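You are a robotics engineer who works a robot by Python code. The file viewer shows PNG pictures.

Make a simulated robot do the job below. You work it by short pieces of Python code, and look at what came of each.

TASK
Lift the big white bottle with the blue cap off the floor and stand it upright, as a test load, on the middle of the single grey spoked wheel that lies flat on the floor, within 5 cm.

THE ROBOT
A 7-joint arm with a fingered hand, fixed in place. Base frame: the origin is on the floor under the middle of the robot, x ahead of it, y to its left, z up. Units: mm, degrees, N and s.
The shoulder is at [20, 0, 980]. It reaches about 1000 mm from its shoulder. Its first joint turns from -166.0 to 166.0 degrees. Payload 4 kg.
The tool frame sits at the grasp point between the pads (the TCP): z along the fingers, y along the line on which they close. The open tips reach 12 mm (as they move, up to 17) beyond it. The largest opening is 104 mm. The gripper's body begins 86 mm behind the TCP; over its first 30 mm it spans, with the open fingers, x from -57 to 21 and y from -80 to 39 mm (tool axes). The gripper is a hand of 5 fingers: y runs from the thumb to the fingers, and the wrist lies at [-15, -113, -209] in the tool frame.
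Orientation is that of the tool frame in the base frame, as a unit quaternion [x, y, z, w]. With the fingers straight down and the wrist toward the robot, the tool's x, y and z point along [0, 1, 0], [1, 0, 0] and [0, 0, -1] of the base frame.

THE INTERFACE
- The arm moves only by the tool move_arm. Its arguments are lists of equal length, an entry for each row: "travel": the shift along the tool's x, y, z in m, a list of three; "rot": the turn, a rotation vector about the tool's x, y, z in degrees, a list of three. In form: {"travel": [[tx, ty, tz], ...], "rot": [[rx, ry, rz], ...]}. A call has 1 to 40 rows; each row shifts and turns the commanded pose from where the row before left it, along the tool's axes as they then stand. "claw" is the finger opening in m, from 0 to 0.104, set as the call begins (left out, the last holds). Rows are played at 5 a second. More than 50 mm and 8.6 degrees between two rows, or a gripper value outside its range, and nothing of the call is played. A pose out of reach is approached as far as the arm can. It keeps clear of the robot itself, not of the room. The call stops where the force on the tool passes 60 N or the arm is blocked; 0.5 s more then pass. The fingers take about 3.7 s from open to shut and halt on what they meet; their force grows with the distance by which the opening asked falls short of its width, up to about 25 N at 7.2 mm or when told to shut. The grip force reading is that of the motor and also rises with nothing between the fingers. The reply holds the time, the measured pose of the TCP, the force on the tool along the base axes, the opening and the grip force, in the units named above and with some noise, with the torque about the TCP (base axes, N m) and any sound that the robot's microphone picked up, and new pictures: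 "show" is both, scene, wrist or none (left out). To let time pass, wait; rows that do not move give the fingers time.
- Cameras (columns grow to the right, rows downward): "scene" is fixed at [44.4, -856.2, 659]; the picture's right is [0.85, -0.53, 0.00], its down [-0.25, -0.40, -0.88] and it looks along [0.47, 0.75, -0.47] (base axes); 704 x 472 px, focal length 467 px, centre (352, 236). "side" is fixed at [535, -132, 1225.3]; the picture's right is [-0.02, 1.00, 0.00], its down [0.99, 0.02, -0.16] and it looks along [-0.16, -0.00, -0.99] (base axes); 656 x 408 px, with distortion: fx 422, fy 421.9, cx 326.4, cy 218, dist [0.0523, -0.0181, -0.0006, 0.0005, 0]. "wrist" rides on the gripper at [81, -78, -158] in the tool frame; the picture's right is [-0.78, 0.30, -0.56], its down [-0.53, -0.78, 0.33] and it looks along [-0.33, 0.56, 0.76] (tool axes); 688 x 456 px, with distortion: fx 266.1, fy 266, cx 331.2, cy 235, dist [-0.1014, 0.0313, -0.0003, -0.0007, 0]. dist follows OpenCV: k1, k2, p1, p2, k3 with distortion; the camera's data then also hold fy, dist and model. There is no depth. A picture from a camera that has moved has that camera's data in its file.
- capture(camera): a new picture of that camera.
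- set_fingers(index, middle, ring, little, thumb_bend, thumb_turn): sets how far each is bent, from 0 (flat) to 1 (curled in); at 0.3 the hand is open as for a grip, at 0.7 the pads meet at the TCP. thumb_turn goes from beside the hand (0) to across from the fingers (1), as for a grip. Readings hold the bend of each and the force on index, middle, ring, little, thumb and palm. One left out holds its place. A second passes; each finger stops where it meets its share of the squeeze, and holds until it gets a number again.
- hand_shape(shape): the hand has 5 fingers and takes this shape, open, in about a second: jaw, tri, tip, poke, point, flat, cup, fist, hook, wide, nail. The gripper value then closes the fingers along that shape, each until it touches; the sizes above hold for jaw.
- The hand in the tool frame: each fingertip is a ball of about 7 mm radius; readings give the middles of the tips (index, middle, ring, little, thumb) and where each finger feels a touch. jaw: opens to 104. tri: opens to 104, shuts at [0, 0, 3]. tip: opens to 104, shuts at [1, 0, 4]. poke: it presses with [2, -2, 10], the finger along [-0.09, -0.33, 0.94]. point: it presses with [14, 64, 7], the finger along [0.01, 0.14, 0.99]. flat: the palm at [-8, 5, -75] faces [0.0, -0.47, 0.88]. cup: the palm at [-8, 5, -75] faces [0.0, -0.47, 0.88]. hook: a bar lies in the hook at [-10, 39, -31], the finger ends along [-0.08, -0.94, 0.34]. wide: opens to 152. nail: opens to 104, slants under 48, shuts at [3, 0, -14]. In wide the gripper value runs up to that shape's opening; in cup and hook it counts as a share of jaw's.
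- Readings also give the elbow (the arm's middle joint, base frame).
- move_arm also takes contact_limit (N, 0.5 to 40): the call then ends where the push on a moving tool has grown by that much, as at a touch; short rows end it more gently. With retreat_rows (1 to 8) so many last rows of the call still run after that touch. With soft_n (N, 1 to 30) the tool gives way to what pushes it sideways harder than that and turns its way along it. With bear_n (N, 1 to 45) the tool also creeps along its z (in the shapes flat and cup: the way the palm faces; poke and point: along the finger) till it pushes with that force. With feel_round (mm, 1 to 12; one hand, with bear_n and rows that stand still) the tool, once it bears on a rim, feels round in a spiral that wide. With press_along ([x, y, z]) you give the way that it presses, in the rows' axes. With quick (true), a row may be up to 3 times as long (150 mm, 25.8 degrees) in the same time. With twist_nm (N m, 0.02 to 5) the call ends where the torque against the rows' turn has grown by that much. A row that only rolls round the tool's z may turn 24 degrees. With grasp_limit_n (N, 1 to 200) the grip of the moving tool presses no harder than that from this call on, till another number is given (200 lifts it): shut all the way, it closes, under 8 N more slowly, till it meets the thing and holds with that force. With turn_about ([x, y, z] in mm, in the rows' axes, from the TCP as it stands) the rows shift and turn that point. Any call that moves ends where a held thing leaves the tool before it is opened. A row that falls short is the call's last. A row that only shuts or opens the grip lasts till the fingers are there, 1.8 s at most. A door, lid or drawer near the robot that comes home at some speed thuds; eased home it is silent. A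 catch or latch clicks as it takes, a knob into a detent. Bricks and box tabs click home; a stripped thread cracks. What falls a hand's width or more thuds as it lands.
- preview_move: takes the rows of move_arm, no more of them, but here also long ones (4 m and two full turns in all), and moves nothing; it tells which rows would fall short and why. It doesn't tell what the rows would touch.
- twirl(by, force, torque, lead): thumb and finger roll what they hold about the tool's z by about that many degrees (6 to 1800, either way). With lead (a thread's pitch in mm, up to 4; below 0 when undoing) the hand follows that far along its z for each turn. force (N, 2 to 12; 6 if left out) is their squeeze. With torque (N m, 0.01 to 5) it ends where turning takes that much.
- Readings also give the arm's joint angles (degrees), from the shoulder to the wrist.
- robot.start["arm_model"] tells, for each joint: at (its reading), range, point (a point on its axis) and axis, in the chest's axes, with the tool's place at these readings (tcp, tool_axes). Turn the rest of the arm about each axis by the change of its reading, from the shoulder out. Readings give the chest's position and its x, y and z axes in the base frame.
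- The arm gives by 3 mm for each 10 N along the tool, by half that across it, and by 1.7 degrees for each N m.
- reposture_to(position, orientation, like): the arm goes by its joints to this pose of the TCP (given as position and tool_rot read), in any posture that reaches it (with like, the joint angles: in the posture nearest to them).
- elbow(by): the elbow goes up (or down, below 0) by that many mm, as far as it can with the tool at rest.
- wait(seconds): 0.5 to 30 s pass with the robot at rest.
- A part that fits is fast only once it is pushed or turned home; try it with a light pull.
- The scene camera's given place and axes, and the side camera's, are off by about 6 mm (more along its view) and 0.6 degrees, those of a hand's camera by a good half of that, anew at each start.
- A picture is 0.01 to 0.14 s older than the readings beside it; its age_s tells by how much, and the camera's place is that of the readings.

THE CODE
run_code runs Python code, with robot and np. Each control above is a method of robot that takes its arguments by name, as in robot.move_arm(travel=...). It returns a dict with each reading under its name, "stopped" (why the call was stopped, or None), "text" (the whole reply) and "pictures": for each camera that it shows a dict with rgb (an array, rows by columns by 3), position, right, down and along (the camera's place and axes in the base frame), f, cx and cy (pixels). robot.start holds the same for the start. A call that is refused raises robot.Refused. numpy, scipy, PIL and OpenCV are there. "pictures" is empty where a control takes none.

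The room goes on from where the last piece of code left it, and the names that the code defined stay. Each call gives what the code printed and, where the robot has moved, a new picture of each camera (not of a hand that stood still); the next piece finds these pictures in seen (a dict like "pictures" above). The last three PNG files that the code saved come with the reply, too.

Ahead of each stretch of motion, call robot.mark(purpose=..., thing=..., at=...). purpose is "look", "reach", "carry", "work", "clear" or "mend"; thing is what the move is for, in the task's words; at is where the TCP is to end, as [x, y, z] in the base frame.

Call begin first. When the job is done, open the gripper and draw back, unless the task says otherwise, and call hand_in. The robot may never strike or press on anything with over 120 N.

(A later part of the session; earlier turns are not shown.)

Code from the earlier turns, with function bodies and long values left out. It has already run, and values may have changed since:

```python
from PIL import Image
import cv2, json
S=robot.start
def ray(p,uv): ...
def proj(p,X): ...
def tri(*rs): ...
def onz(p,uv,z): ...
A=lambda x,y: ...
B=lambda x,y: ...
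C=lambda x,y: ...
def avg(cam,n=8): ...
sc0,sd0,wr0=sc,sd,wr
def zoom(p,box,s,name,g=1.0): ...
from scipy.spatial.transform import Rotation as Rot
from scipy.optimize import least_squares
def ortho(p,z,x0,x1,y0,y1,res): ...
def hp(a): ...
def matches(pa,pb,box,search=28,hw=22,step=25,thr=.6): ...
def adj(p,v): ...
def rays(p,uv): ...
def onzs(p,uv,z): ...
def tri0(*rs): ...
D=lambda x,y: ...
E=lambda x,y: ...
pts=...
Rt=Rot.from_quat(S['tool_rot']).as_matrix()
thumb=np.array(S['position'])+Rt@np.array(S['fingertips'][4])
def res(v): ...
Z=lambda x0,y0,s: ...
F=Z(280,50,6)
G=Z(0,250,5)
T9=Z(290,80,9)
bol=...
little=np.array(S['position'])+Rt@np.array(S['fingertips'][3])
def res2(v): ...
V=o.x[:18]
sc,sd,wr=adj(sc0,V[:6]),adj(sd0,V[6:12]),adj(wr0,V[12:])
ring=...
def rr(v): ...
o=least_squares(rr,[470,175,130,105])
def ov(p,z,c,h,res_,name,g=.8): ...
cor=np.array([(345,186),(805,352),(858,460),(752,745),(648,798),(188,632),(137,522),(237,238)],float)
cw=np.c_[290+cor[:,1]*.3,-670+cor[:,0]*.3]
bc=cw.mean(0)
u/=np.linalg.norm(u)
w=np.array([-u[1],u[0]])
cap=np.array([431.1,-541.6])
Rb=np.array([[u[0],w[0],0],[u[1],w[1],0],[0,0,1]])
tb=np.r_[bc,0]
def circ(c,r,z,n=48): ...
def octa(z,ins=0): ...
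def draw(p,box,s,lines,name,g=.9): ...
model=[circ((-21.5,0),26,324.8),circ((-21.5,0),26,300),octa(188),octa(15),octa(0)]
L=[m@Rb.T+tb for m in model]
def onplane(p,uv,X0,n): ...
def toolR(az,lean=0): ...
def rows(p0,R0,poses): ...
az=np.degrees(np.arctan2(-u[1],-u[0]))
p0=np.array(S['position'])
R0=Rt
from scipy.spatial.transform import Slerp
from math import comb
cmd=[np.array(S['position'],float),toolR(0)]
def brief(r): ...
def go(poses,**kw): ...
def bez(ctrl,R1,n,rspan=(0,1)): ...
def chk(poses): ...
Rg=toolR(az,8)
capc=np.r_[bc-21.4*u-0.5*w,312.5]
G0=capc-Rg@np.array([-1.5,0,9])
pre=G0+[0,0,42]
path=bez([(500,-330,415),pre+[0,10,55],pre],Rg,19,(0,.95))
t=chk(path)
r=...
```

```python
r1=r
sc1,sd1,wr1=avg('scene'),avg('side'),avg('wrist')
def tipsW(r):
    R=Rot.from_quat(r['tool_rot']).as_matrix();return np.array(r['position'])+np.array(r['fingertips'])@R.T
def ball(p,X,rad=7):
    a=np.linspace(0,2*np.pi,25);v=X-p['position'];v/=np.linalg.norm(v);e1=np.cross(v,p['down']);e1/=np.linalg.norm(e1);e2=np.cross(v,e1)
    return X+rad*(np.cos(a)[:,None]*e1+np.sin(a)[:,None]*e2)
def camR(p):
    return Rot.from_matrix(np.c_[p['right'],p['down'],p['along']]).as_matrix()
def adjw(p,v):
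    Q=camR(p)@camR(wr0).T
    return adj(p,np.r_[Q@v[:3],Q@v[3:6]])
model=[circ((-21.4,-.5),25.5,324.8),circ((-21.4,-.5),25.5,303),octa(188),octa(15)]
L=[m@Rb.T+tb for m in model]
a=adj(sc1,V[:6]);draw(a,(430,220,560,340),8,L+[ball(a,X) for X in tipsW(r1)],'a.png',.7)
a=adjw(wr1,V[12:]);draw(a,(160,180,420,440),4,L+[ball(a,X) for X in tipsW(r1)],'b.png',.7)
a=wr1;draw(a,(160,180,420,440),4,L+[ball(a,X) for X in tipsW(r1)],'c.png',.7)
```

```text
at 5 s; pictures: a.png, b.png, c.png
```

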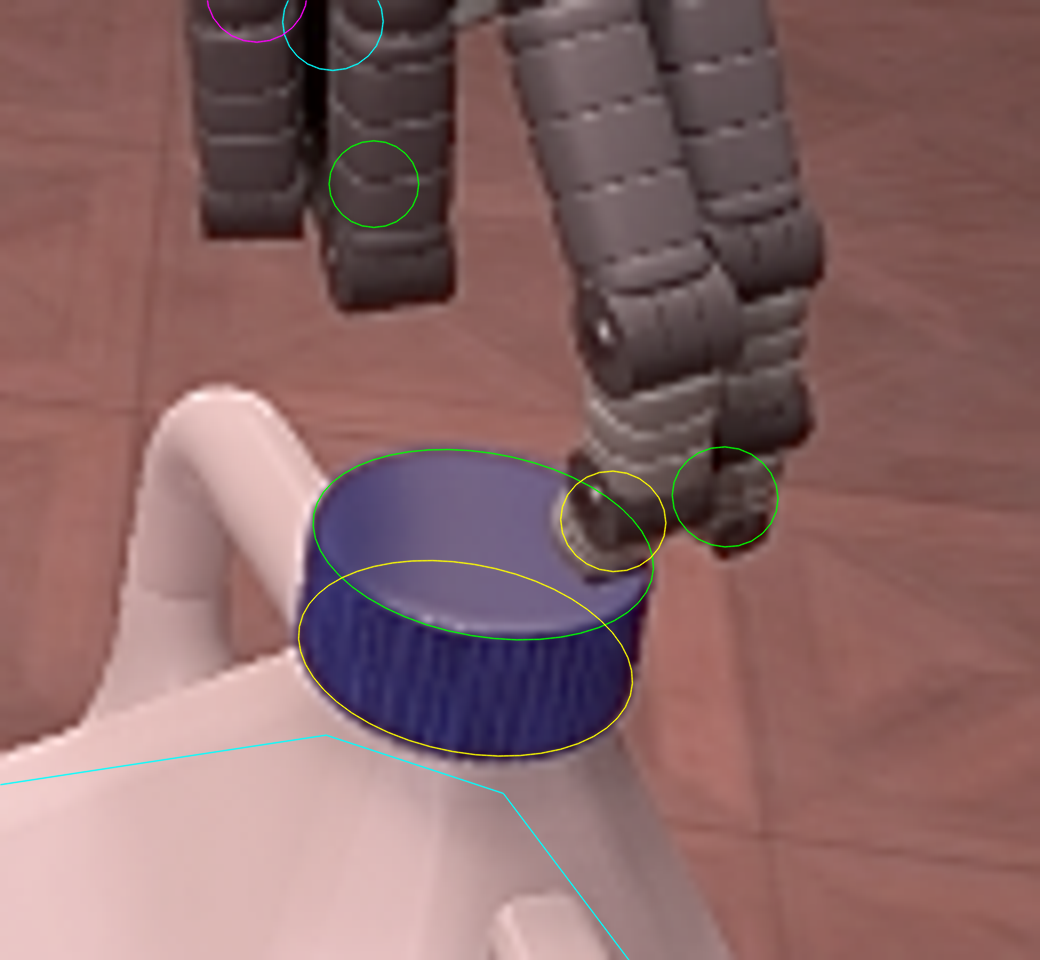

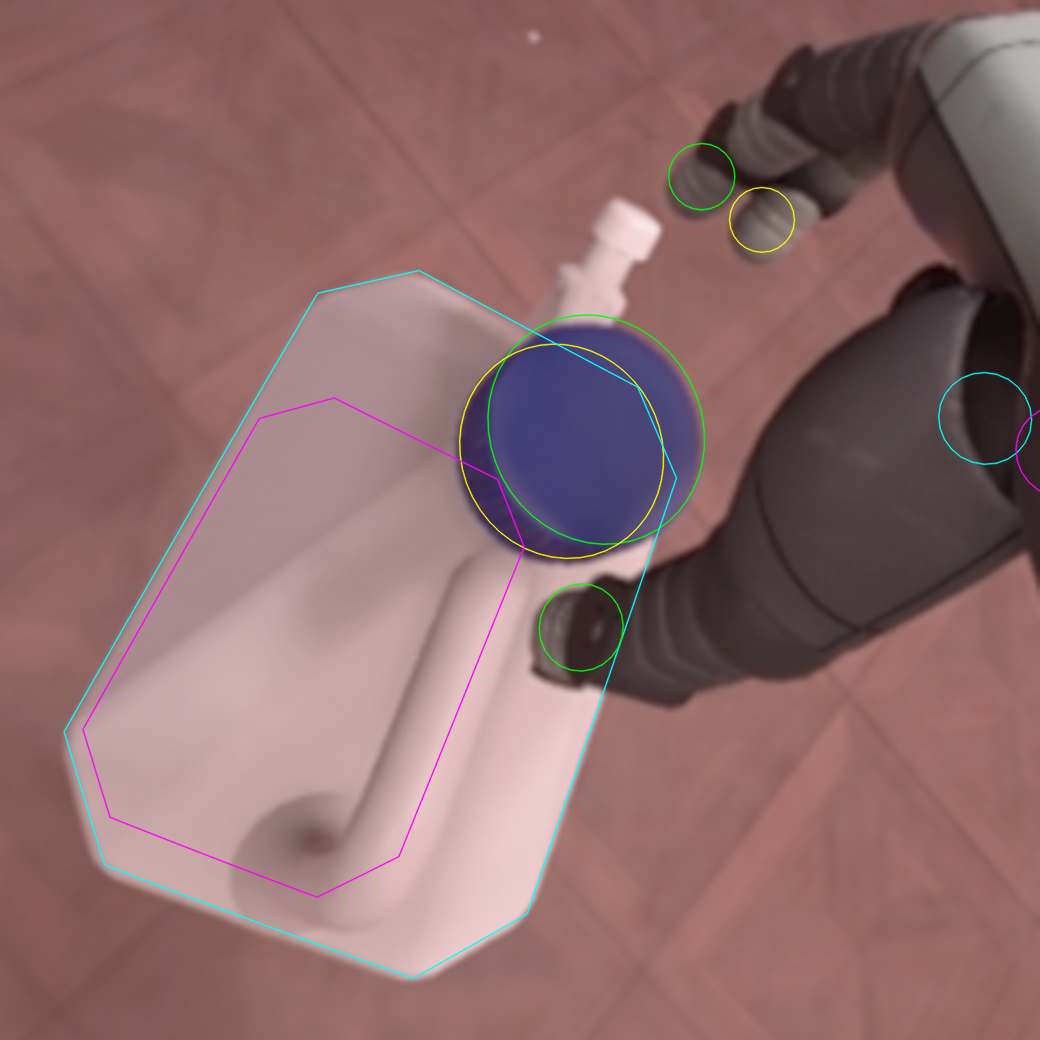

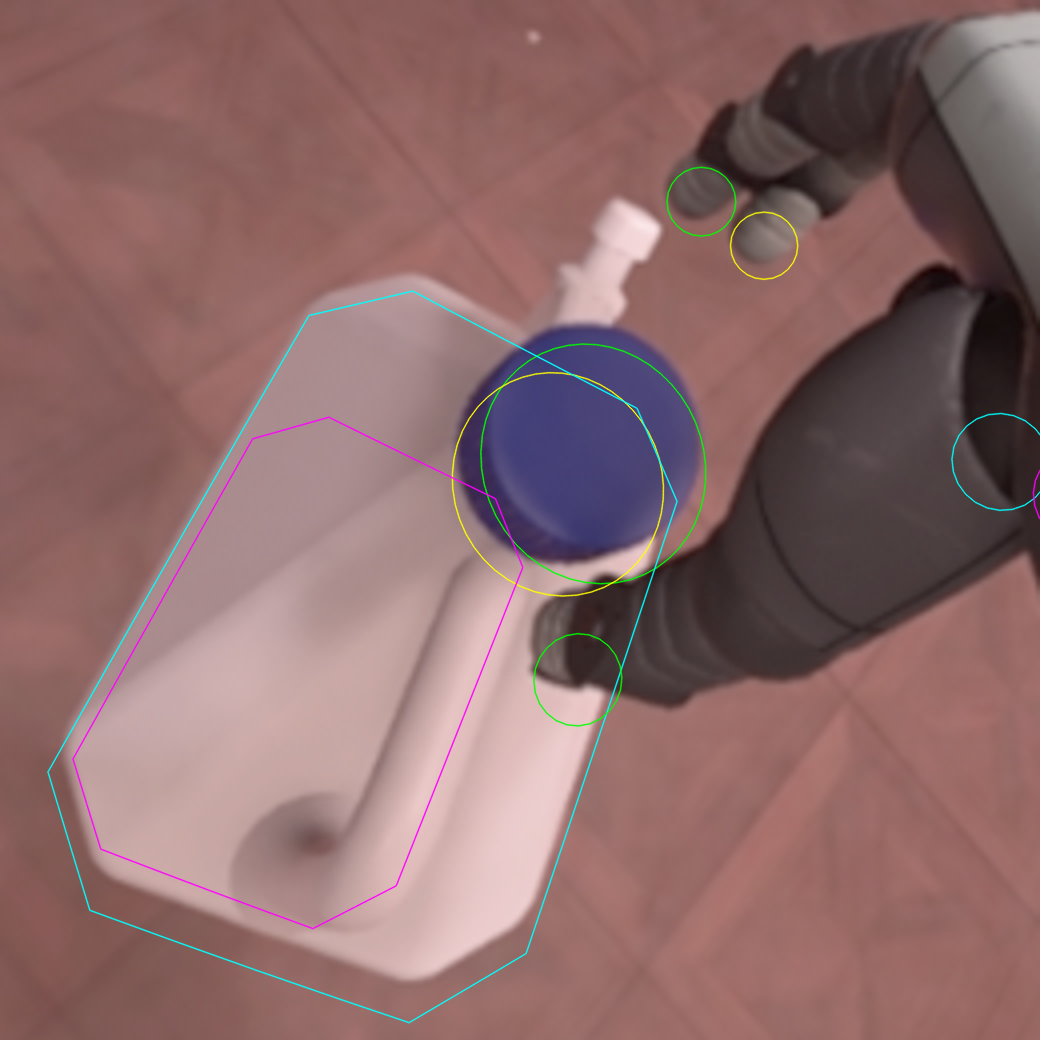

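```python
capc=np.r_[bc-21.4*u-0.7*w,311.0]
G0=capc-Rg@np.array([0,0,3.3])-np.array([.3,.4,.2])
robot.mark(purpose='reach',thing='big white bottle with the blue cap',at=G0.round().tolist())
path=bez([G0],Rg,5)
t=chk(path)
if 'every row is in reach' in t:
    r=go(path,claw=0.066);brief(r);r_free=r
    if not r['stopped'] and np.linalg.norm(r['wrist_force'])<4:
        r=go([(G0,Rg)]*1,claw=0.0);print(r['text'])
```

```text
5 max step 12.678064678716503 3.1289413241608832e-15
every row is in reach
fingertips at the last pose, as now bent (base frame): [[424.0, -588.0, 312.0], [407.0, -581.0, 310.0], [403.0, -523.0, 366.0], [392.0, -519.0, 371.0], [447.0, -497.0, 312.0]]
stopped None
time 7.0
position [430.3, -540.9, 315.0]
tool_rot [0.983, -0.172, 0.067, 0.013]
wrist_force [0.4, -0.2, 2.0]
moment [0.03, 0.03, 0.02]
opening 64.4
finger_force 0.0
finger forces [0.1, 0.0, 0.0, 0.0, 0.1, 0.0]
fingertips [[8.8, 40.4, 3.6], [-9.6, 40.2, 4.8], [-25.1, -7.0, -55.7], [-35.8, -7.9, -61.7], [0.4, -41.3, 3.1]]
joint angles [46.2, 116.3, 1.6, 23.8, 112.8, -33.4, -58.5]
time: 8.9
position: [430.4, -540.9, 314.6]
tool_rot: [0.983, -0.17, 0.068, 0.012]
wrist_force: [-0.1, -0.9, 0.4]
mean force: [-0.3, -0.49, 0.03]
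moment: [0.03, -0.02, 0.05]
opening: 39.7
finger_force: 25.0
shape: tri
bend: [0.53, 0.54, 1.0, 1.0, 0.55, 1.0]
finger forces: [13.1, 11.5, 0.1, 0.0, 24.0, 0.0]
fingertips: [[8.8, 29.3, 3.4], [-8.2, 28.9, 4.5], [-23.2, -7.0, -62.6], [-36.3, -7.8, -68.2], [-0.4, -29.6, 3.1]]
touch: [[8.5, 25.2, 3.8], [-8.6, 24.3, 3.7], -, -, [0.9, -23.8, 2.7]]
joint angles: [46.3, 116.4, 1.6, 23.7, 112.8, -33.2, -58.6]
elbow: [254.0, -245.9, 810.4]
joints allow a turn about the tool's z of: [0.0, -20.0]
chest position: [0.6, -0.5, 979.8]
chest axes: [[1.0, 0.0, 0.0], [0.0, 1.0, 0.0], [0.0, 0.0, 1.0]]
at 9 s; pictures: scene, wrist, side
```

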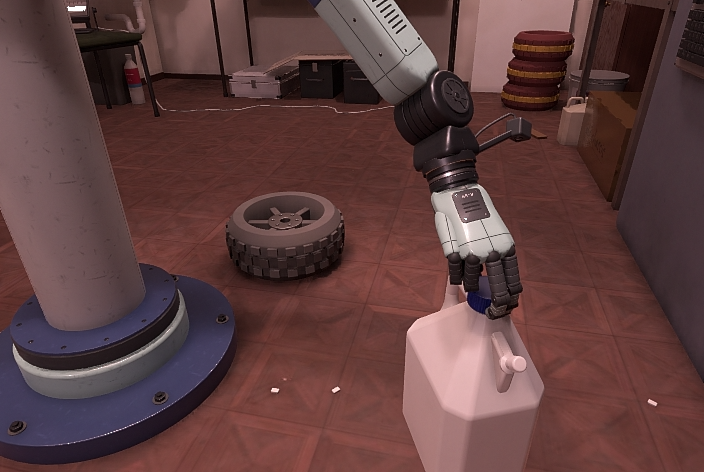

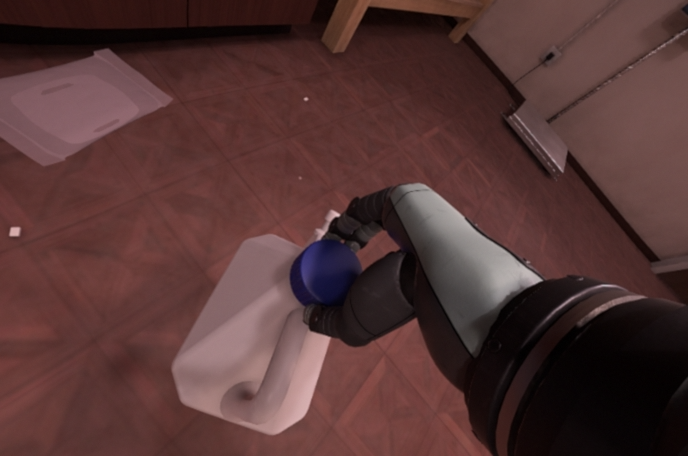

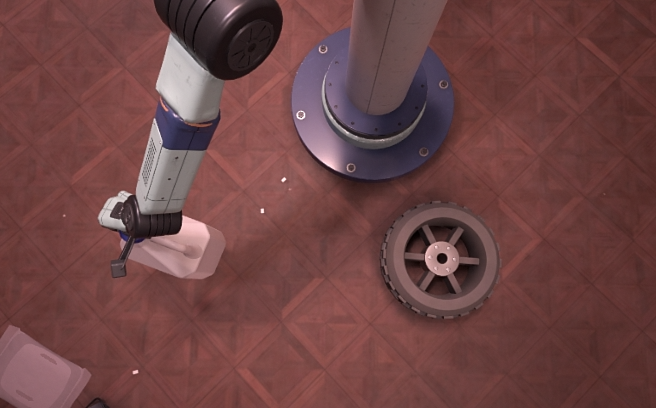

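```python
r2=r
sc2,sd2,wr2=avg('scene'),avg('side'),avg('wrist')
W=np.array([464.4,177.8])
azP=-35
Rz=Rot.from_euler('z',azP-az,degrees=True).as_matrix()
Gp=np.r_[W,125]+Rz@(G0-tb)
robot.mark(purpose='carry',thing='big white bottle with the blue cap',at=Gp.round().tolist())
r=go([(G0+[0,0,h],Rg) for h in(3,8,15,23,30)]);print(r['text']);r3=r
sc3,sd3,wr3=avg('scene'),avg('side'),avg('wrist')
def pose(r): return np.array(r['position']),Rot.from_quat(r['tool_rot']).as_matrix()
pg,Rgm=pose(r2)
Rtb=Rgm.T@Rb;ttb=Rgm.T@(tb-pg)
def bpose(r):
    p,R=pose(r);return R@Rtb,p+R@ttb
Rq,tq=bpose(r3);L=[m@Rq.T+tq for m in model]
a=adj(sc3,V[:6]);draw(a,(380,222,580,472),4,L,'a.png',.9)
a=adjw(wr3,V[12:]);draw(a,(160,180,420,440),4,L,'b.png',.7)
a=adj(sd3,V[6:12]);draw(a,(90,185,240,295),7,L,'c.png',.9)
```

```text
time: 11.5
position: [432.2, -540.0, 343.8]
tool_rot: [0.983, -0.172, 0.068, 0.013]
wrist_force: [-0.3, -0.5, -21.0]
moment: [-0.18, 0.11, 0.03]
opening: 36.7
finger_force: 25.2
shape: tri
bend: [0.54, 0.54, 1.0, 1.0, 0.55, 1.0]
finger forces: [10.9, 10.7, 0.1, 0.0, 22.4, 0.1]
fingertips: [[9.0, 28.3, 3.2], [-10.3, 28.1, 4.5], [-25.9, -4.1, -65.5], [-37.2, -6.0, -70.1], [-0.6, -29.9, 2.8]]
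touch: [[8.0, 24.3, 3.8], [-8.6, 24.2, 3.4], -, -, [1.1, -25.1, 2.4]]
joint angles: [45.4, 109.4, -0.3, 34.0, 110.5, -31.9, -53.1]
elbow: [271.7, -253.8, 853.0]
joints allow a turn about the tool's z of: [20.0, -20.0]
chest position: [0.9, -0.8, 979.8]
chest axes: [[1.0, 0.0, -0.0003], [0.0, 1.0, 0.0004], [0.0003, -0.0004, 1.0]]
at 12 s; pictures: scene, wrist, side, a.png, b.png, c.png
```

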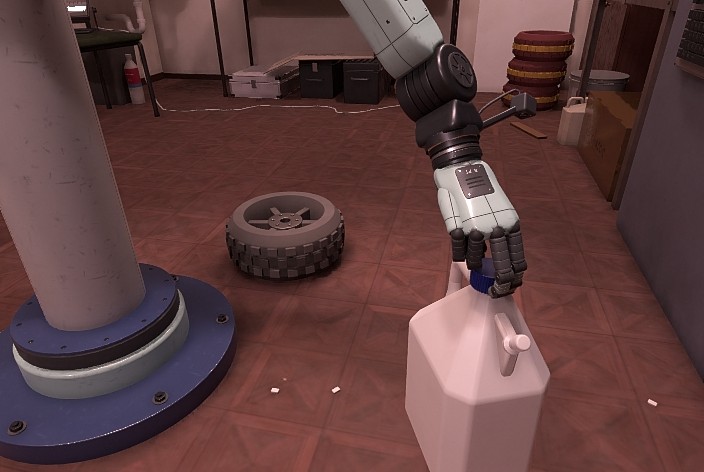

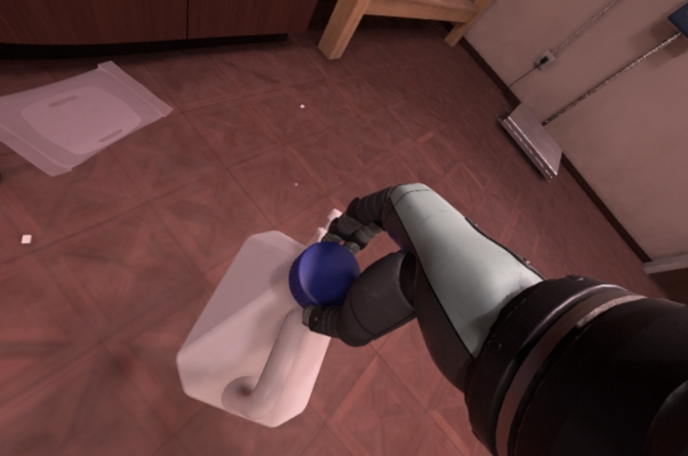

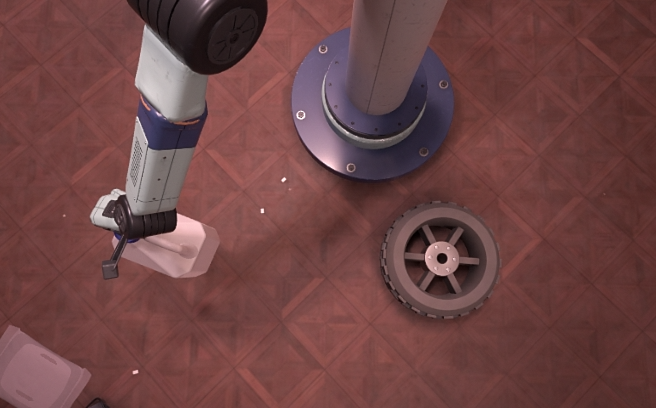

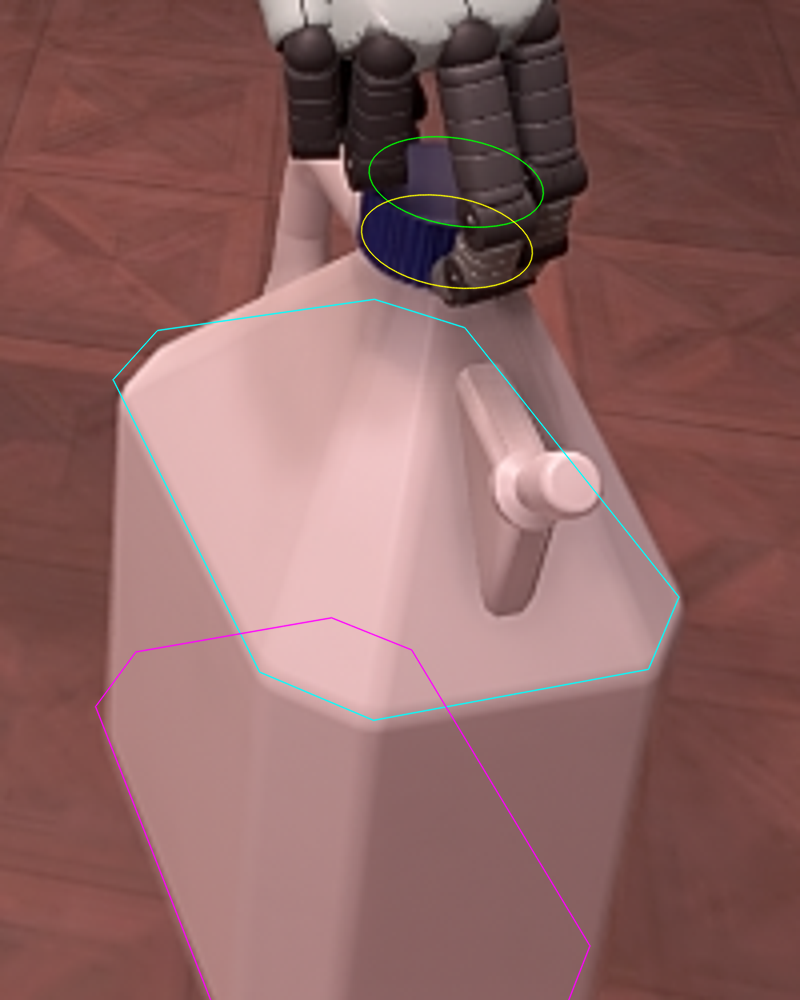

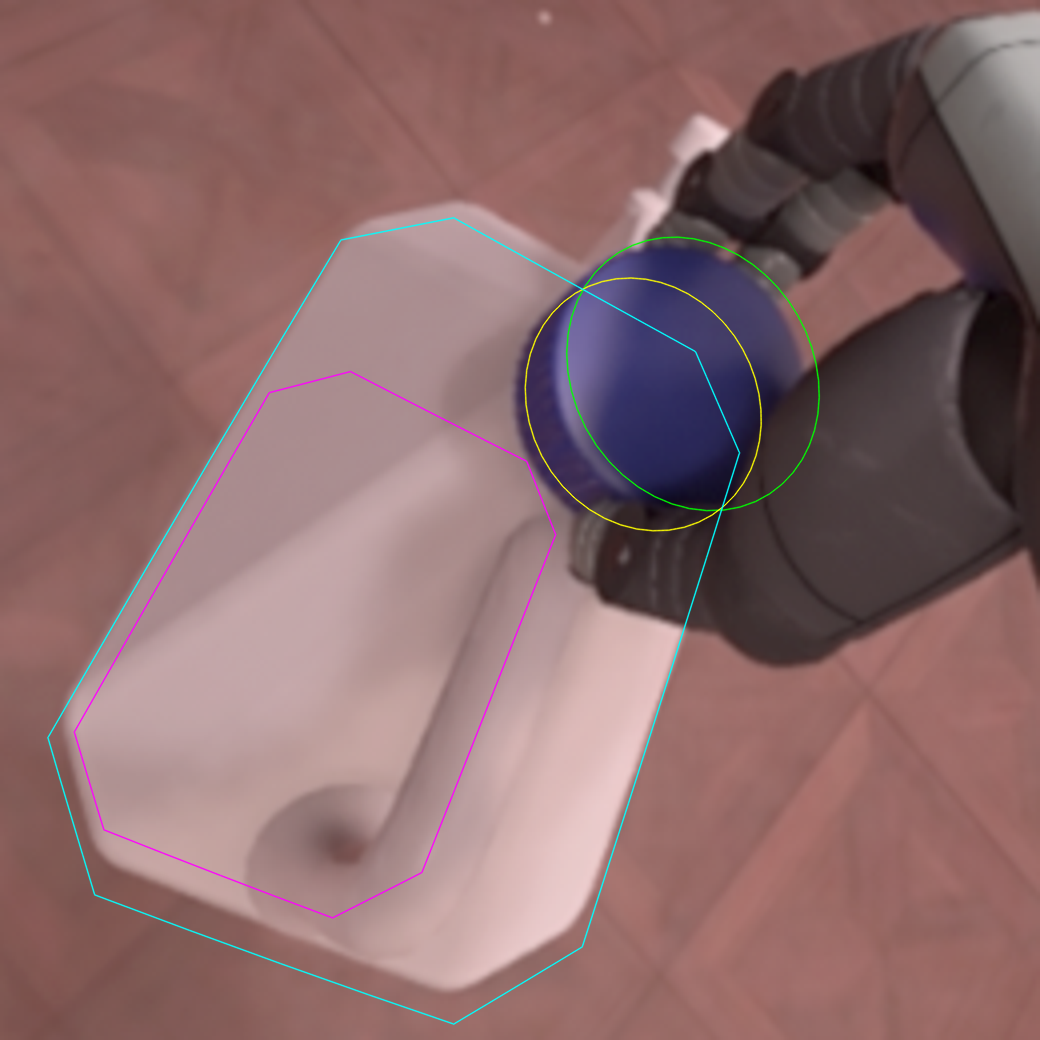

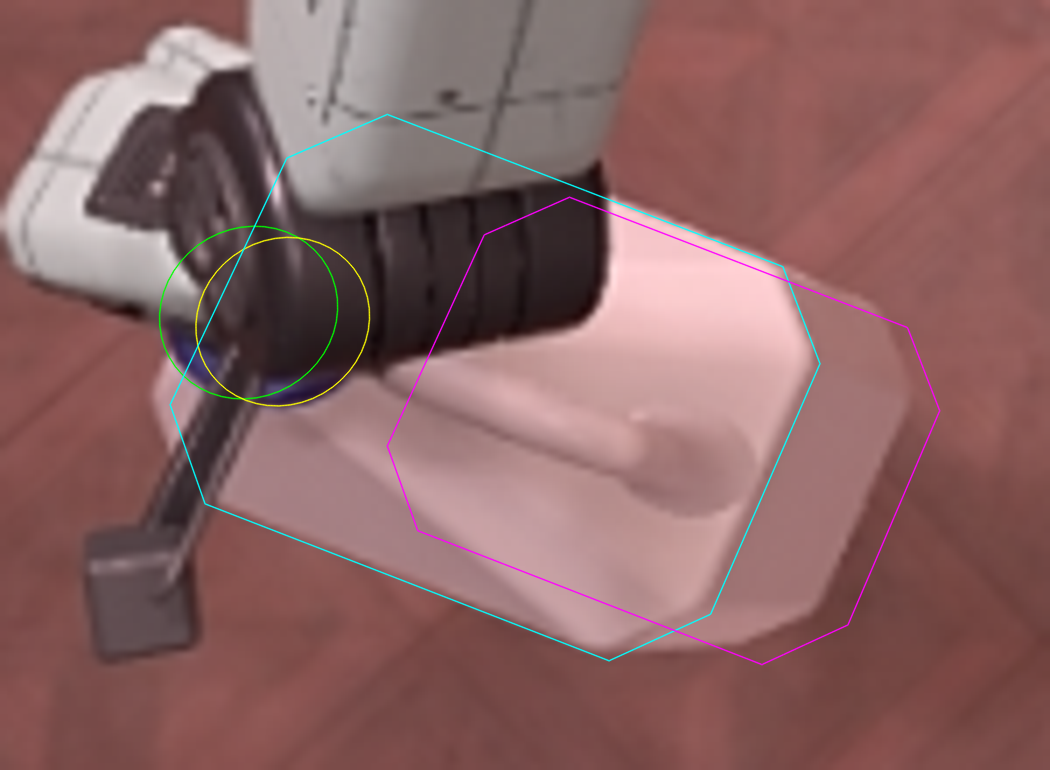

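```python
r=robot.wait(seconds=1.0);print(r['text']);r4=r
sc4,sd4,wr4=avg('scene'),avg('side'),avg('wrist')
def shift(pa,pb,c,h=9):
    a=pa['rgb'][:,:,0].astype(np.uint8);b=pb['rgb'][:,:,0].astype(np.uint8)
    q,st,e=cv2.calcOpticalFlowPyrLK(a,b,np.array([[c]],np.float32),None,winSize=(2*h+1,2*h+1),maxLevel=1)
    return (q[0,0]-c).round(2)
for c in[(292,285),(312,243),(180,355),(187,393),(273,426),(275,232),(243,390)]:
    print(c,'grip->lift',shift(wr2,wr3,c),'lift->wait',shift(wr3,wr4,c))
```

```text
time: 13.0
position: [432.5, -540.2, 344.0]
tool_rot: [0.983, -0.171, 0.067, 0.011]
wrist_force: [-0.5, 0.4, -20.9]
mean force: [0.03, 0.12, -20.88]
moment: [-0.16, 0.13, 0.02]
opening: 36.7
finger_force: 24.8
shape: tri
bend: [0.54, 0.54, 1.0, 1.0, 0.55, 1.0]
finger forces: [10.8, 11.0, 0.0, 0.1, 22.4, 0.0]
fingertips: [[9.0, 28.3, 3.2], [-10.3, 28.1, 4.5], [-25.9, -4.1, -65.5], [-37.2, -6.0, -70.1], [-0.6, -29.9, 2.8]]
touch: [[8.6, 23.6, 3.1], [-8.3, 24.5, 4.2], -, -, [0.8, -25.5, 2.4]]
joint angles: [45.5, 109.4, -0.2, 33.9, 110.6, -31.9, -53.3]
elbow: [271.4, -255.4, 854.0]
chest position: [0.9, -0.8, 979.8]
chest axes: [[1.0, 0.0, -0.0003], [0.0, 1.0, 0.0004], [0.0003, -0.0004, 1.0]]
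(292, 285) grip->lift [-1.22  1.84] lift->wait [-0.02 -0.05]
(312, 243) grip->lift [0.28 1.14] lift->wait [-0.07 -0.  ]
(180, 355) grip->lift [ 3.07 -5.53] lift->wait [-0.47  1.21]
(187, 393) grip->lift [ 4.86 -7.25] lift->wait [-0.59  1.34]
(273, 426) grip->lift [ 0.41 -7.96] lift->wait [-0.14  1.33]
(275, 232) grip->lift [ 5.6  -2.53] lift->wait [-0.45  0.97]
(243, 390) grip->lift [-0.96 -5.01] lift->wait [-0.21  0.72]
at 13 s; pictures: scene, wrist, side
```

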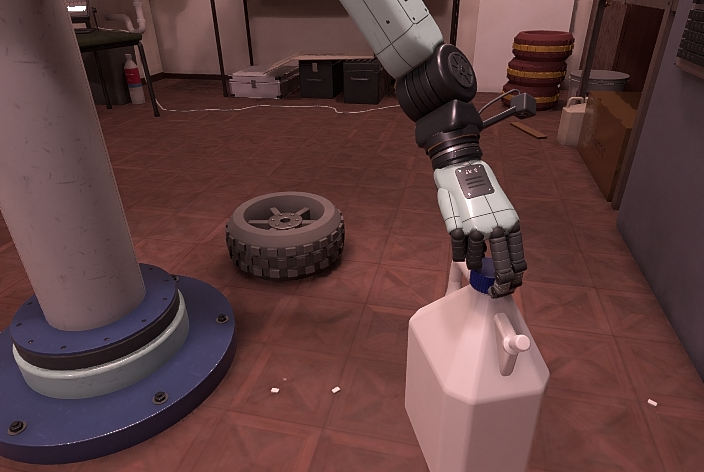

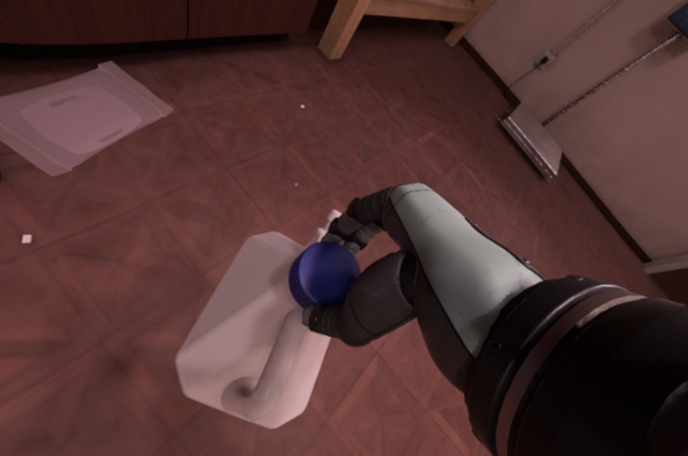

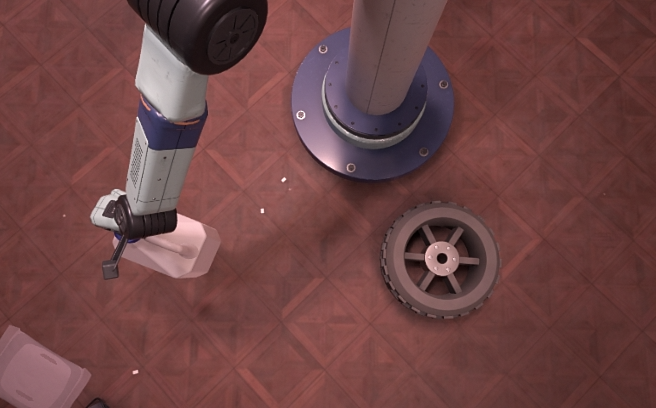

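```python
from scipy.spatial import ConvexHull
from scipy.ndimage import map_coordinates
def oct2(z,a,b,a2,b2):
    return np.array([(a,b2,z),(a2,b,z),(-a2,b,z),(-a,b2,z),(-a,-b2,z),(-a2,-b,z),(a2,-b,z),(a,-b2,z)])
dims=[98.3,70.8,73.2,45.3,15.]
def verts(d): return np.r_[oct2(188,*d[:4]),oct2(d[4],*d[:4]),circ((-21.4,0),27,292,8)[:8]]
def edgepts(p,R,t,d,rng,VV=None):
    X=(verts(d) if VV is None else VV)@R.T+t;q=proj(p,X);h=ConvexHull(q).vertices;c=q.mean(0)
    g=cv2.GaussianBlur(p['rgb'][:,:,1].astype(np.float32),(0,0),.5);out=[]
    for i,j in zip(h,np.roll(h,-1)):
        if 16<=i<24 or 16<=j<24: continue
        l=np.linalg.norm(q[j]-q[i]);n=np.array([-(q[j]-q[i])[1],(q[j]-q[i])[0]])/l
        if n@(q[i]-c)<0:n=-n
        for s in np.linspace(.15,.85,max(1,int(l/3))):
            m=proj(p,X[i]*(1-s)+X[j]*s)[0];ts=np.arange(-rng-2,rng+2.01,.125);uv=m+ts[:,None]*n
            if uv.min()<1 or uv[:,0].max()>g.shape[1]-2 or uv[:,1].max()>g.shape[0]-2: continue
            v=map_coordinates(g,[uv[:,1],uv[:,0]],order=1);gr=v[:-8]-v[8:];k=gr[12:-12].argmax()+12
            if gr[k]<7 or v[k+4-14]<75 or v[k+4+14]<35: continue
            out.append((i,j,s,uv[k+4],n))
    return out
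def fitpose(cams,R,t,capW=None,free_dims=False,rngs=(8,4,2,1.5)):
    d=list(dims)
    for rng in rngs:
        Es=[edgepts(p,R,t,d,rng) for p in cams]
        def f(x):
            R2=Rot.from_rotvec(np.radians(x[3:6])).as_matrix()@R;t2=t+x[:3];X=verts(np.array(d)+(x[6:] if free_dims else 0))@R2.T+t2;r=[]
            for p,Ee in zip(cams,Es):
                if not Ee: continue
                q=proj(p,[X[i]*(1-s)+X[j]*s for i,j,s,_,_ in Ee])
                r+=list(((q-np.array([e[3] for e in Ee]))*np.array([e[4] for e in Ee])).sum(1))
            if capW is not None: r+=list((R2@[-21.4,-.5,311]+t2-capW)*.3)
            return np.array(r)
        o=least_squares(f,np.zeros(11 if free_dims else 6),loss='cauchy',f_scale=max(.3,rng/6))
        R=Rot.from_rotvec(np.radians(o.x[3:6])).as_matrix()@R;t=t+o.x[:3]
        if free_dims:d=list(np.array(d)+o.x[6:])
    print('n',[len(e) for e in Es],'med',np.median(np.abs(o.fun)).round(2),'base',t.round(1),'axis deg',np.degrees(R[:2,2]).round(2),'yaw',np.degrees(np.arctan2(R[1,0],R[0,0])).round(1),'cap',(R@[-21.4,-.5,311]+t).round(1),np.round(d,1))
    return R,t,d
def cams(a,b,c): return [adj(a,V[:6]),adj(b,V[6:12]),adjw(c,V[12:])]
_=fitpose(cams(sc0,sd0,wr0)+[adjw(wr1,V[12:])],Rb,tb,free_dims=True,rngs=(2,1.5))
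_=fitpose(cams(sc2,sd2,wr2),Rb,tb,rngs=(2,1.5))
R4,t4,_=fitpose(cams(sc4,sd4,wr4),*bpose(r4))
# ring, by edges
def ringpts(p,v,sign,rng=2.5):
    g=cv2.GaussianBlur(p['rgb'].astype(np.float32).mean(2),(0,0),.5);out=[]
    for a in np.radians(np.arange(0,360,4)):
        e=np.array([np.cos(a),np.sin(a),0]);X=np.array(v[:3])+v[3]*e
        m=proj(p,X)[0];tg=proj(p,X+[-e[1],e[0],0])[0]-m;n=np.array([-tg[1],tg[0]])/np.linalg.norm(tg)
        if n@(proj(p,X+e)[0]-m)<0:n=-n
        ts=np.arange(-rng,rng+.01,.125);uv=m+ts[:,None]*n
        if uv.min()<1 or uv[:,0].max()>g.shape[1]-2 or uv[:,1].max()>g.shape[0]-2: continue
        vv=map_coordinates(g,[uv[:,1],uv[:,0]],order=1);gr=sign*(vv[8:]-vv[:-8]);k=gr.argmax()
        if gr[k]>4: out.append(uv[k+4])
    return out
v=[464.6,178.2,131.8,105.6]
for it in range(2):
    ring=[(p,ringpts(p,v,1)) for p in(sc,adj(sd1,V[6:12]),wr)]
    o=least_squares(rr,v,loss='cauchy',f_scale=.7);v=o.x;print('inner ring',v.round(1),[len(q) for _,q in ring],np.median(np.abs(o.fun)))
ringv=v
```

```text
n [66, 81, 52, 131] med 0.22 base [ 437.3 -520.3    2.3] axis deg [0.28 0.33] yaw 70.2 cap [ 432.  -538.8  313.5] [97.8 71.  72.  46.9 12.7]
n [62, 61, 141] med 0.22 base [ 436.5 -519.2    3.1] axis deg [ 0.31 -1.1 ] yaw 70.4 cap [ 431.5 -545.4  313.7] [98.3 70.8 73.2 45.3 15. ]
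n [79, 69, 138] med 0.25 base [ 430.4 -529.4   29.2] axis deg [2.44 1.54] yaw 69.2 cap [ 436.5 -541.3  340.6] [98.3 70.8 73.2 45.3 15. ]
inner ring [464.3 178.1 131.  105.5] [90, 90, 52] 0.5571190475453278
inner ring [464.3 178.  131.2 105.4] [90, 90, 52] 0.5318083130783933
at 13 s; pictures: none, as the robot has not moved
```

```python
def show(cs,R,t,boxes,ss,extra=[]):
    for p,b,s,n in zip(cs,boxes,ss,'abc'):
        draw(p,b,s,[m@R.T+t for m in model]+extra,n+'.png',.85)
        im=np.array(Image.open(n+'.png'))
        for e in edgepts(p,R,t,dims,1.5):
            cv2.circle(im,tuple(((e[3]+.5-b[:2])*s).round().astype(int).tolist()),2,(255,0,0),-1)
        Image.fromarray(im).save(n+'.png')
def capW(r):
    p,R=pose(r);return p+R@(Rtb@[-21.4,-.5,311]+ttb)+[0,0,-1.5]
R4,t4,_=fitpose(cams(sc4,sd4,wr4),R4,t4,capW=capW(r4),rngs=(4,3,2,1.5))
show(cams(sc4,sd4,wr4),R4,t4,[(380,222,580,472),(90,185,240,295),(160,180,420,440)],[4,7,4])
```

```text
n [79, 69, 138] med 0.24 base [ 430.4 -529.5   29.2] axis deg [2.45 1.55] yaw 69.2 cap [ 436.5 -541.2  340.7] [98.3 70.8 73.2 45.3 15. ]
at 13 s; pictures: a.png, b.png, c.png
```

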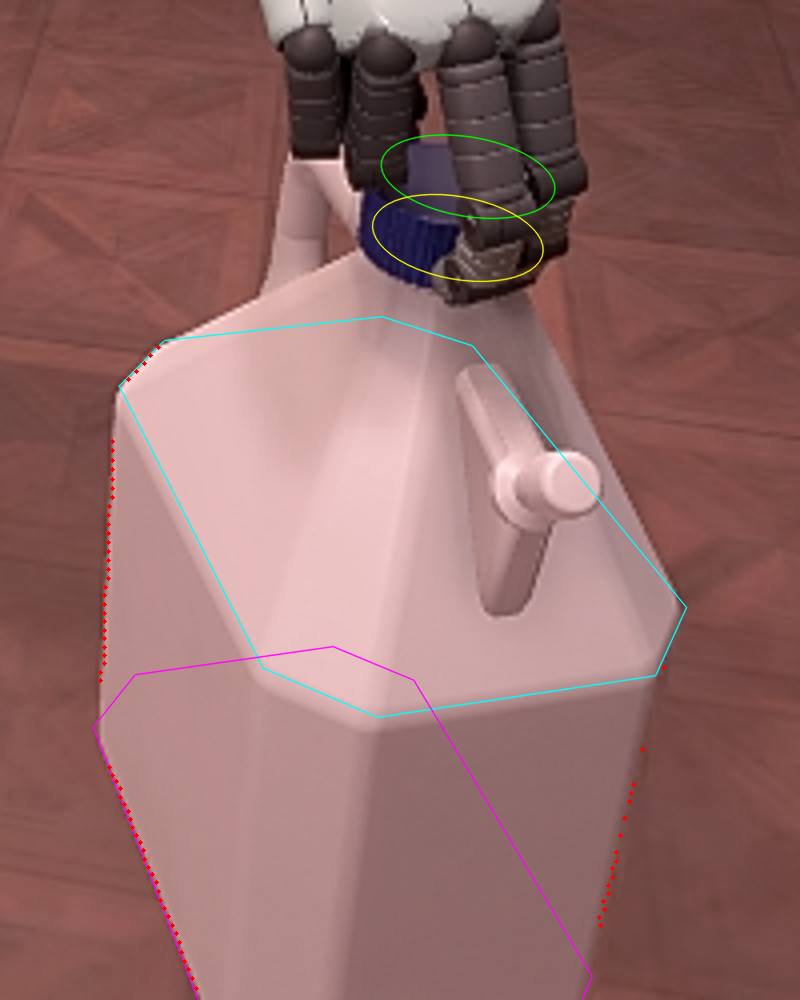

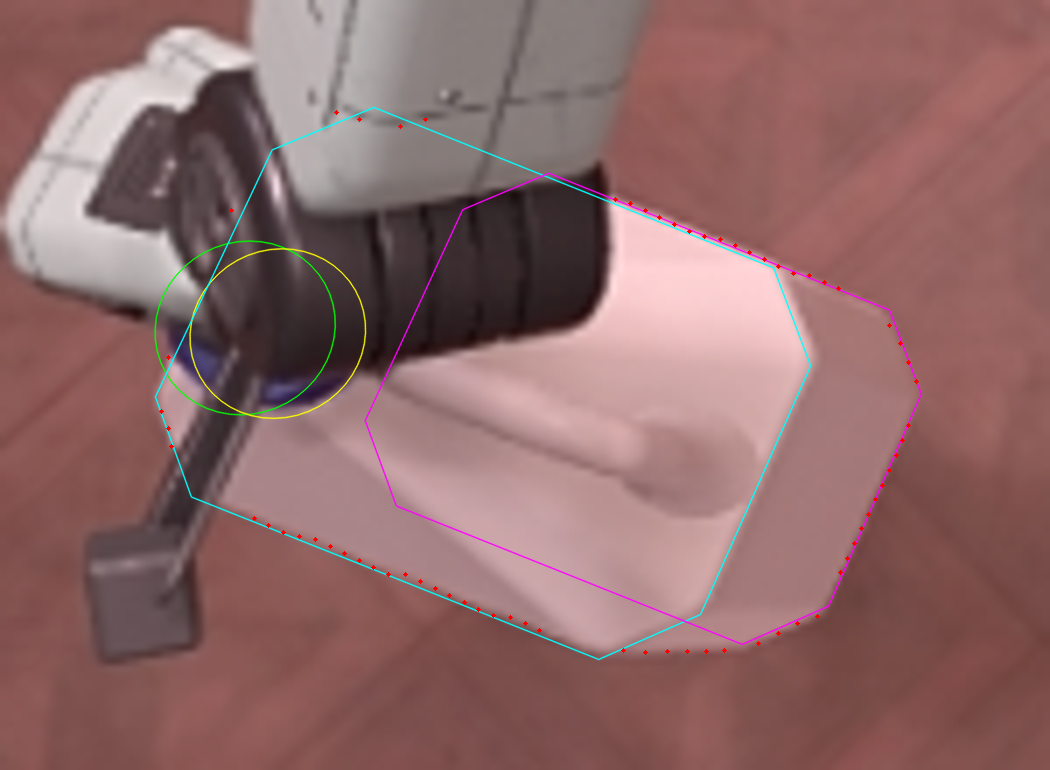

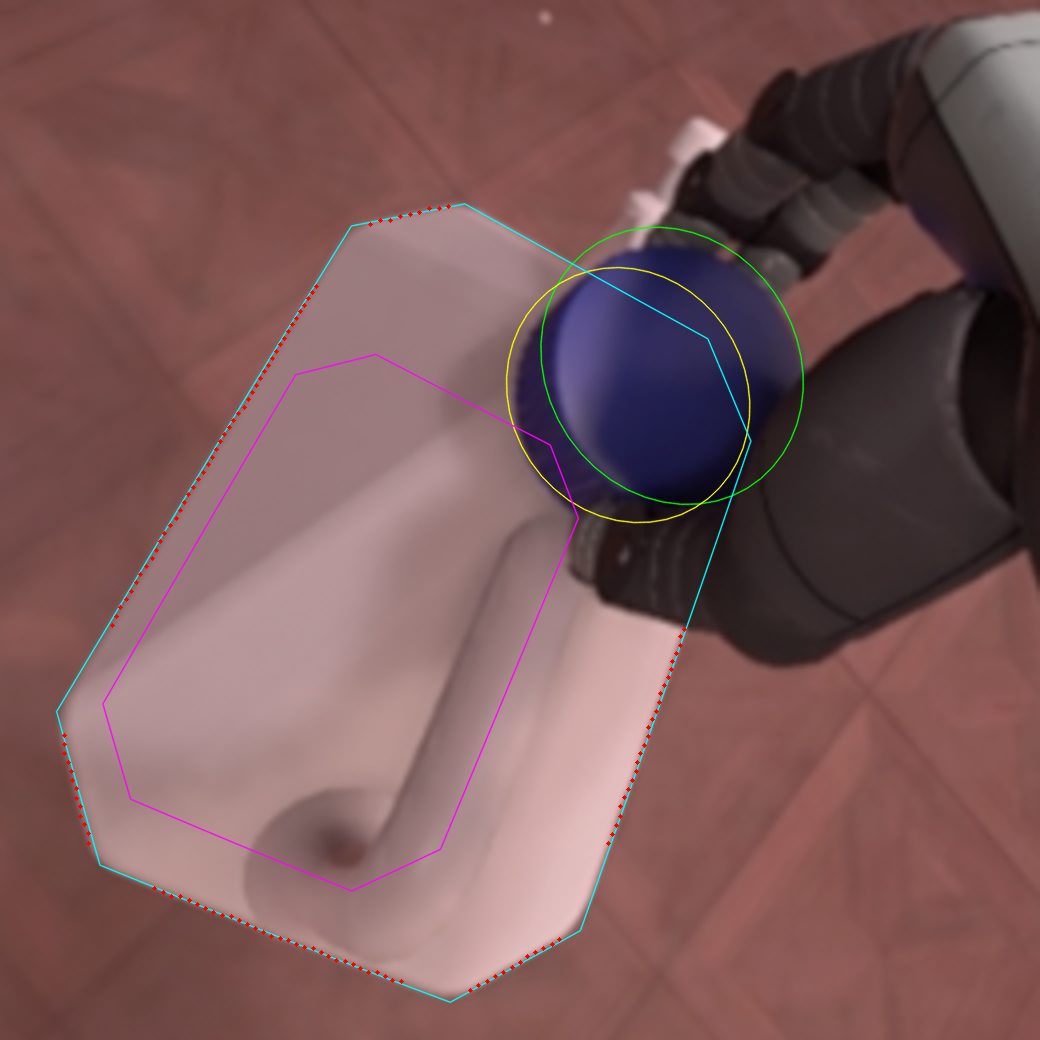

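```python
CAP=np.array([-21.4,-.5,311])
def eres(cs,Es,X):
    r=[]
    for p,Ee in zip(cs,Es):
        if not Ee: continue
        q=proj(p,[X[i]*(1-s)+X[j]*s for i,j,s,_,_ in Ee])
        r+=list(((q-np.array([e[3] for e in Ee]))*np.array([e[4] for e in Ee])).sum(1))
    return np.array(r)
cs=cams(sc0,sd0,wr0)+[adjw(wr1,V[12:])]
Es=[edgepts(p,Rb,tb,dims,2) for p in cs]
o=least_squares(lambda x:eres(cs,Es,verts(x[3:])@(Rot.from_euler('z',x[2],degrees=True).as_matrix()@Rb).T+tb+[x[0],x[1],0]),np.r_[0,0,0,dims],loss='cauchy',f_scale=.4)
print(o.x.round(1));dims=list(o.x[3:])
def fitrot(cs,R,cw_,rngs=(8,4,2,1.5)):
    for rng in rngs:
        Es=[edgepts(p,R,cw_-R@CAP,dims,rng) for p in cs]
        o=least_squares(lambda x:eres(cs,Es,(verts(dims)-CAP)@(Rot.from_rotvec(np.radians(x)).as_matrix()@R).T+cw_),np.zeros(3),loss='cauchy',f_scale=max(.4,rng/6))
        R=Rot.from_rotvec(np.radians(o.x)).as_matrix()@R
    t=cw_-R@CAP
    print('n',[len(e) for e in Es],'med',np.median(np.abs(o.fun)).round(2),'base',t.round(1),'axis deg',np.degrees(R[:2,2]).round(2),'own',np.degrees([-R[2,0],-R[2,1]]).round(2),'yaw',np.degrees(np.arctan2(R[1,0],R[0,0])).round(1))
    return R,t
_=fitrot(cams(sc2,sd2,wr2)[:2],Rb,capW(r2)+[0,0,1.5],(2,1.5))
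_=fitrot(cams(sc3,sd3,wr3)[:2],R4,capW(r3))
R4,t4=fitrot(cams(sc4,sd4,wr4)[:2],R4,capW(r4))
W=ringv[:2].copy()
Rp=Rz@Rg
hover=np.r_[W,160]+Rz@(pose(r4)[0]-t4)
path=bez([cmd[0]+[0,10,130],(560,-330,505),(hover[0]+30,hover[1]-150,505),hover],Rp,32,(.05,1))
print(hover);chk(path)
for p_,R_ in path[::2]:
    b=p_+R_@Rg.T@(t4-pose(r4)[0]);print(b.round(),np.linalg.norm(b[:2]-W).round())
```

```text
[ 0.2  1.3  0.1 98.6 71.4 71.7 47.4 16.3]
n [65, 60] med 0.21 base [ 4.374e+02 -5.204e+02  1.000e-01] axis deg [ 0.   -0.14] own [-0.13 -0.05] yaw 70.2
n [89, 69] med 0.64 base [ 431.7 -530.4   27.1] axis deg [1.59 1.8 ] own [ 2.28 -0.76] yaw 67.1
n [86, 65] med 0.32 base [ 432.1 -529.1   27.4] axis deg [1.47 1.56] own [ 1.98 -0.8 ] yaw 68.9
[475.13677273 175.52071663 476.61879756]
32 max step 31.56941007037304 3.1563043563872357
every row is in reach
fingertips at the last pose, as now bent (base frame): [[503.0, 168.0, 475.0], [493.0, 152.0, 472.0], [452.0, 150.0, 539.0], [444.0, 141.0, 542.0], [451.0, 193.0, 474.0]]
[ 430. -530.   30.] 709.0
[ 431. -527.   47.] 706.0
[ 438. -512.   79.] 690.0
[ 452. -474.  113.] 652.0
[ 468. -419.  138.] 597.0
[ 481. -360.  154.] 538.0
[ 491. -299.  164.] 478.0
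[ 497. -237.  171.] 417.0
[ 499. -175.  176.] 355.0
[ 499. -113.  178.] 293.0
[496. -51. 178.] 231.0
[491.  11. 176.] 169.0
[483.  73. 173.] 107.0
[475. 125. 168.] 55.0
[468. 159. 163.] 20.0
[465. 176. 160.] 2.0
at 13 s; pictures: scene, wrist, side
```

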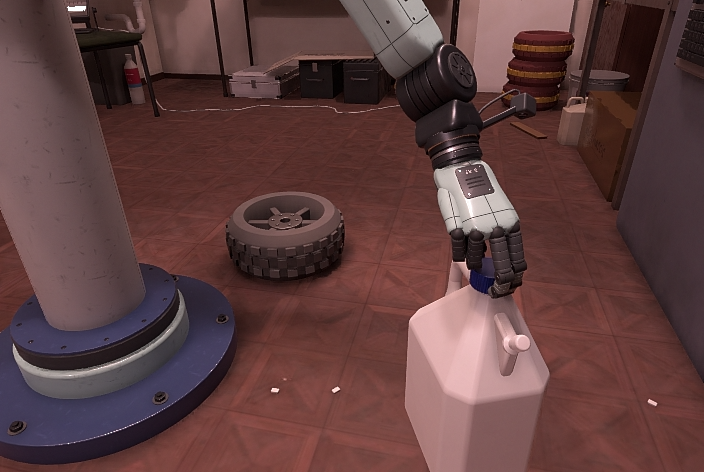

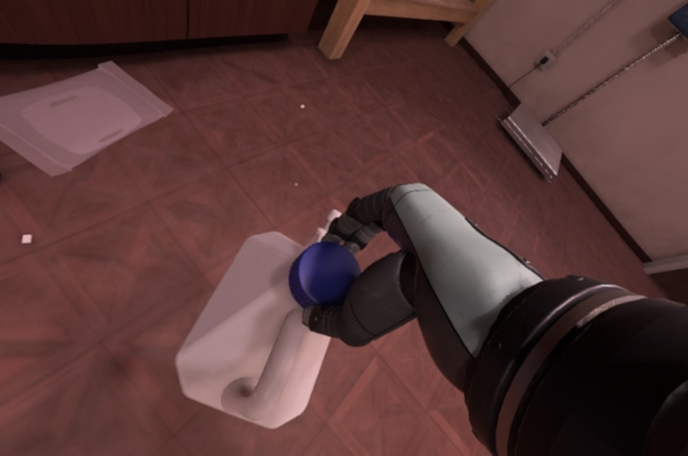

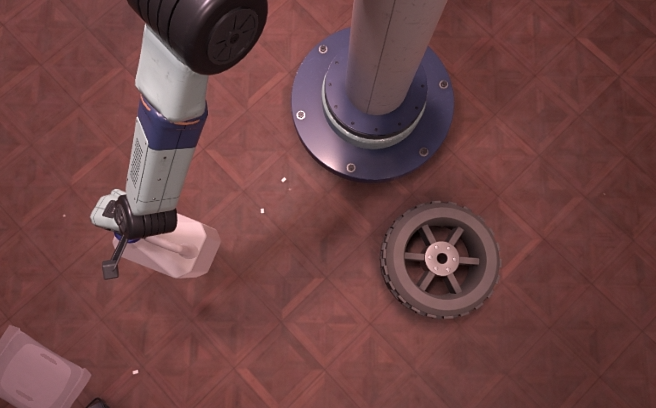

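```python
robot.mark(purpose='carry',thing='big white bottle with the blue cap',at=Gp.round().tolist())
r=go(path);print(r['text']);r5=r
```

```text
time: 20.0
position: [476.8, 176.1, 476.8]
tool_rot: [0.885, 0.461, 0.064, -0.034]
wrist_force: [0.0, 0.0, -20.9]
moment: [-0.21, -0.17, -0.01]
opening: 36.8
finger_force: 24.9
shape: tri
bend: [0.54, 0.54, 1.0, 1.0, 0.55, 1.0]
finger forces: [10.9, 10.9, 0.1, 0.1, 22.2, 0.1]
fingertips: [[9.0, 28.3, 3.2], [-10.3, 28.1, 4.5], [-25.9, -4.1, -65.5], [-37.2, -6.0, -70.1], [-0.6, -29.9, 2.8]]
touch: [[7.2, 23.8, 3.6], [-8.8, 24.1, 4.3], -, -, [0.8, -24.4, 3.1]]
joint angles: [-26.6, 77.8, 4.7, 98.9, 58.3, -39.7, 5.1]
elbow: [353.3, 168.1, 1059.4]
joints allow a turn about the tool's z of: [290.0, -360.0]
chest position: [0.9, -0.4, 979.8]
chest axes: [[1.0, 0.0, -0.0003], [0.0, 1.0, -0.0001], [0.0003, 0.0001, 1.0]]
at 20 s; pictures: scene, wrist, side
```

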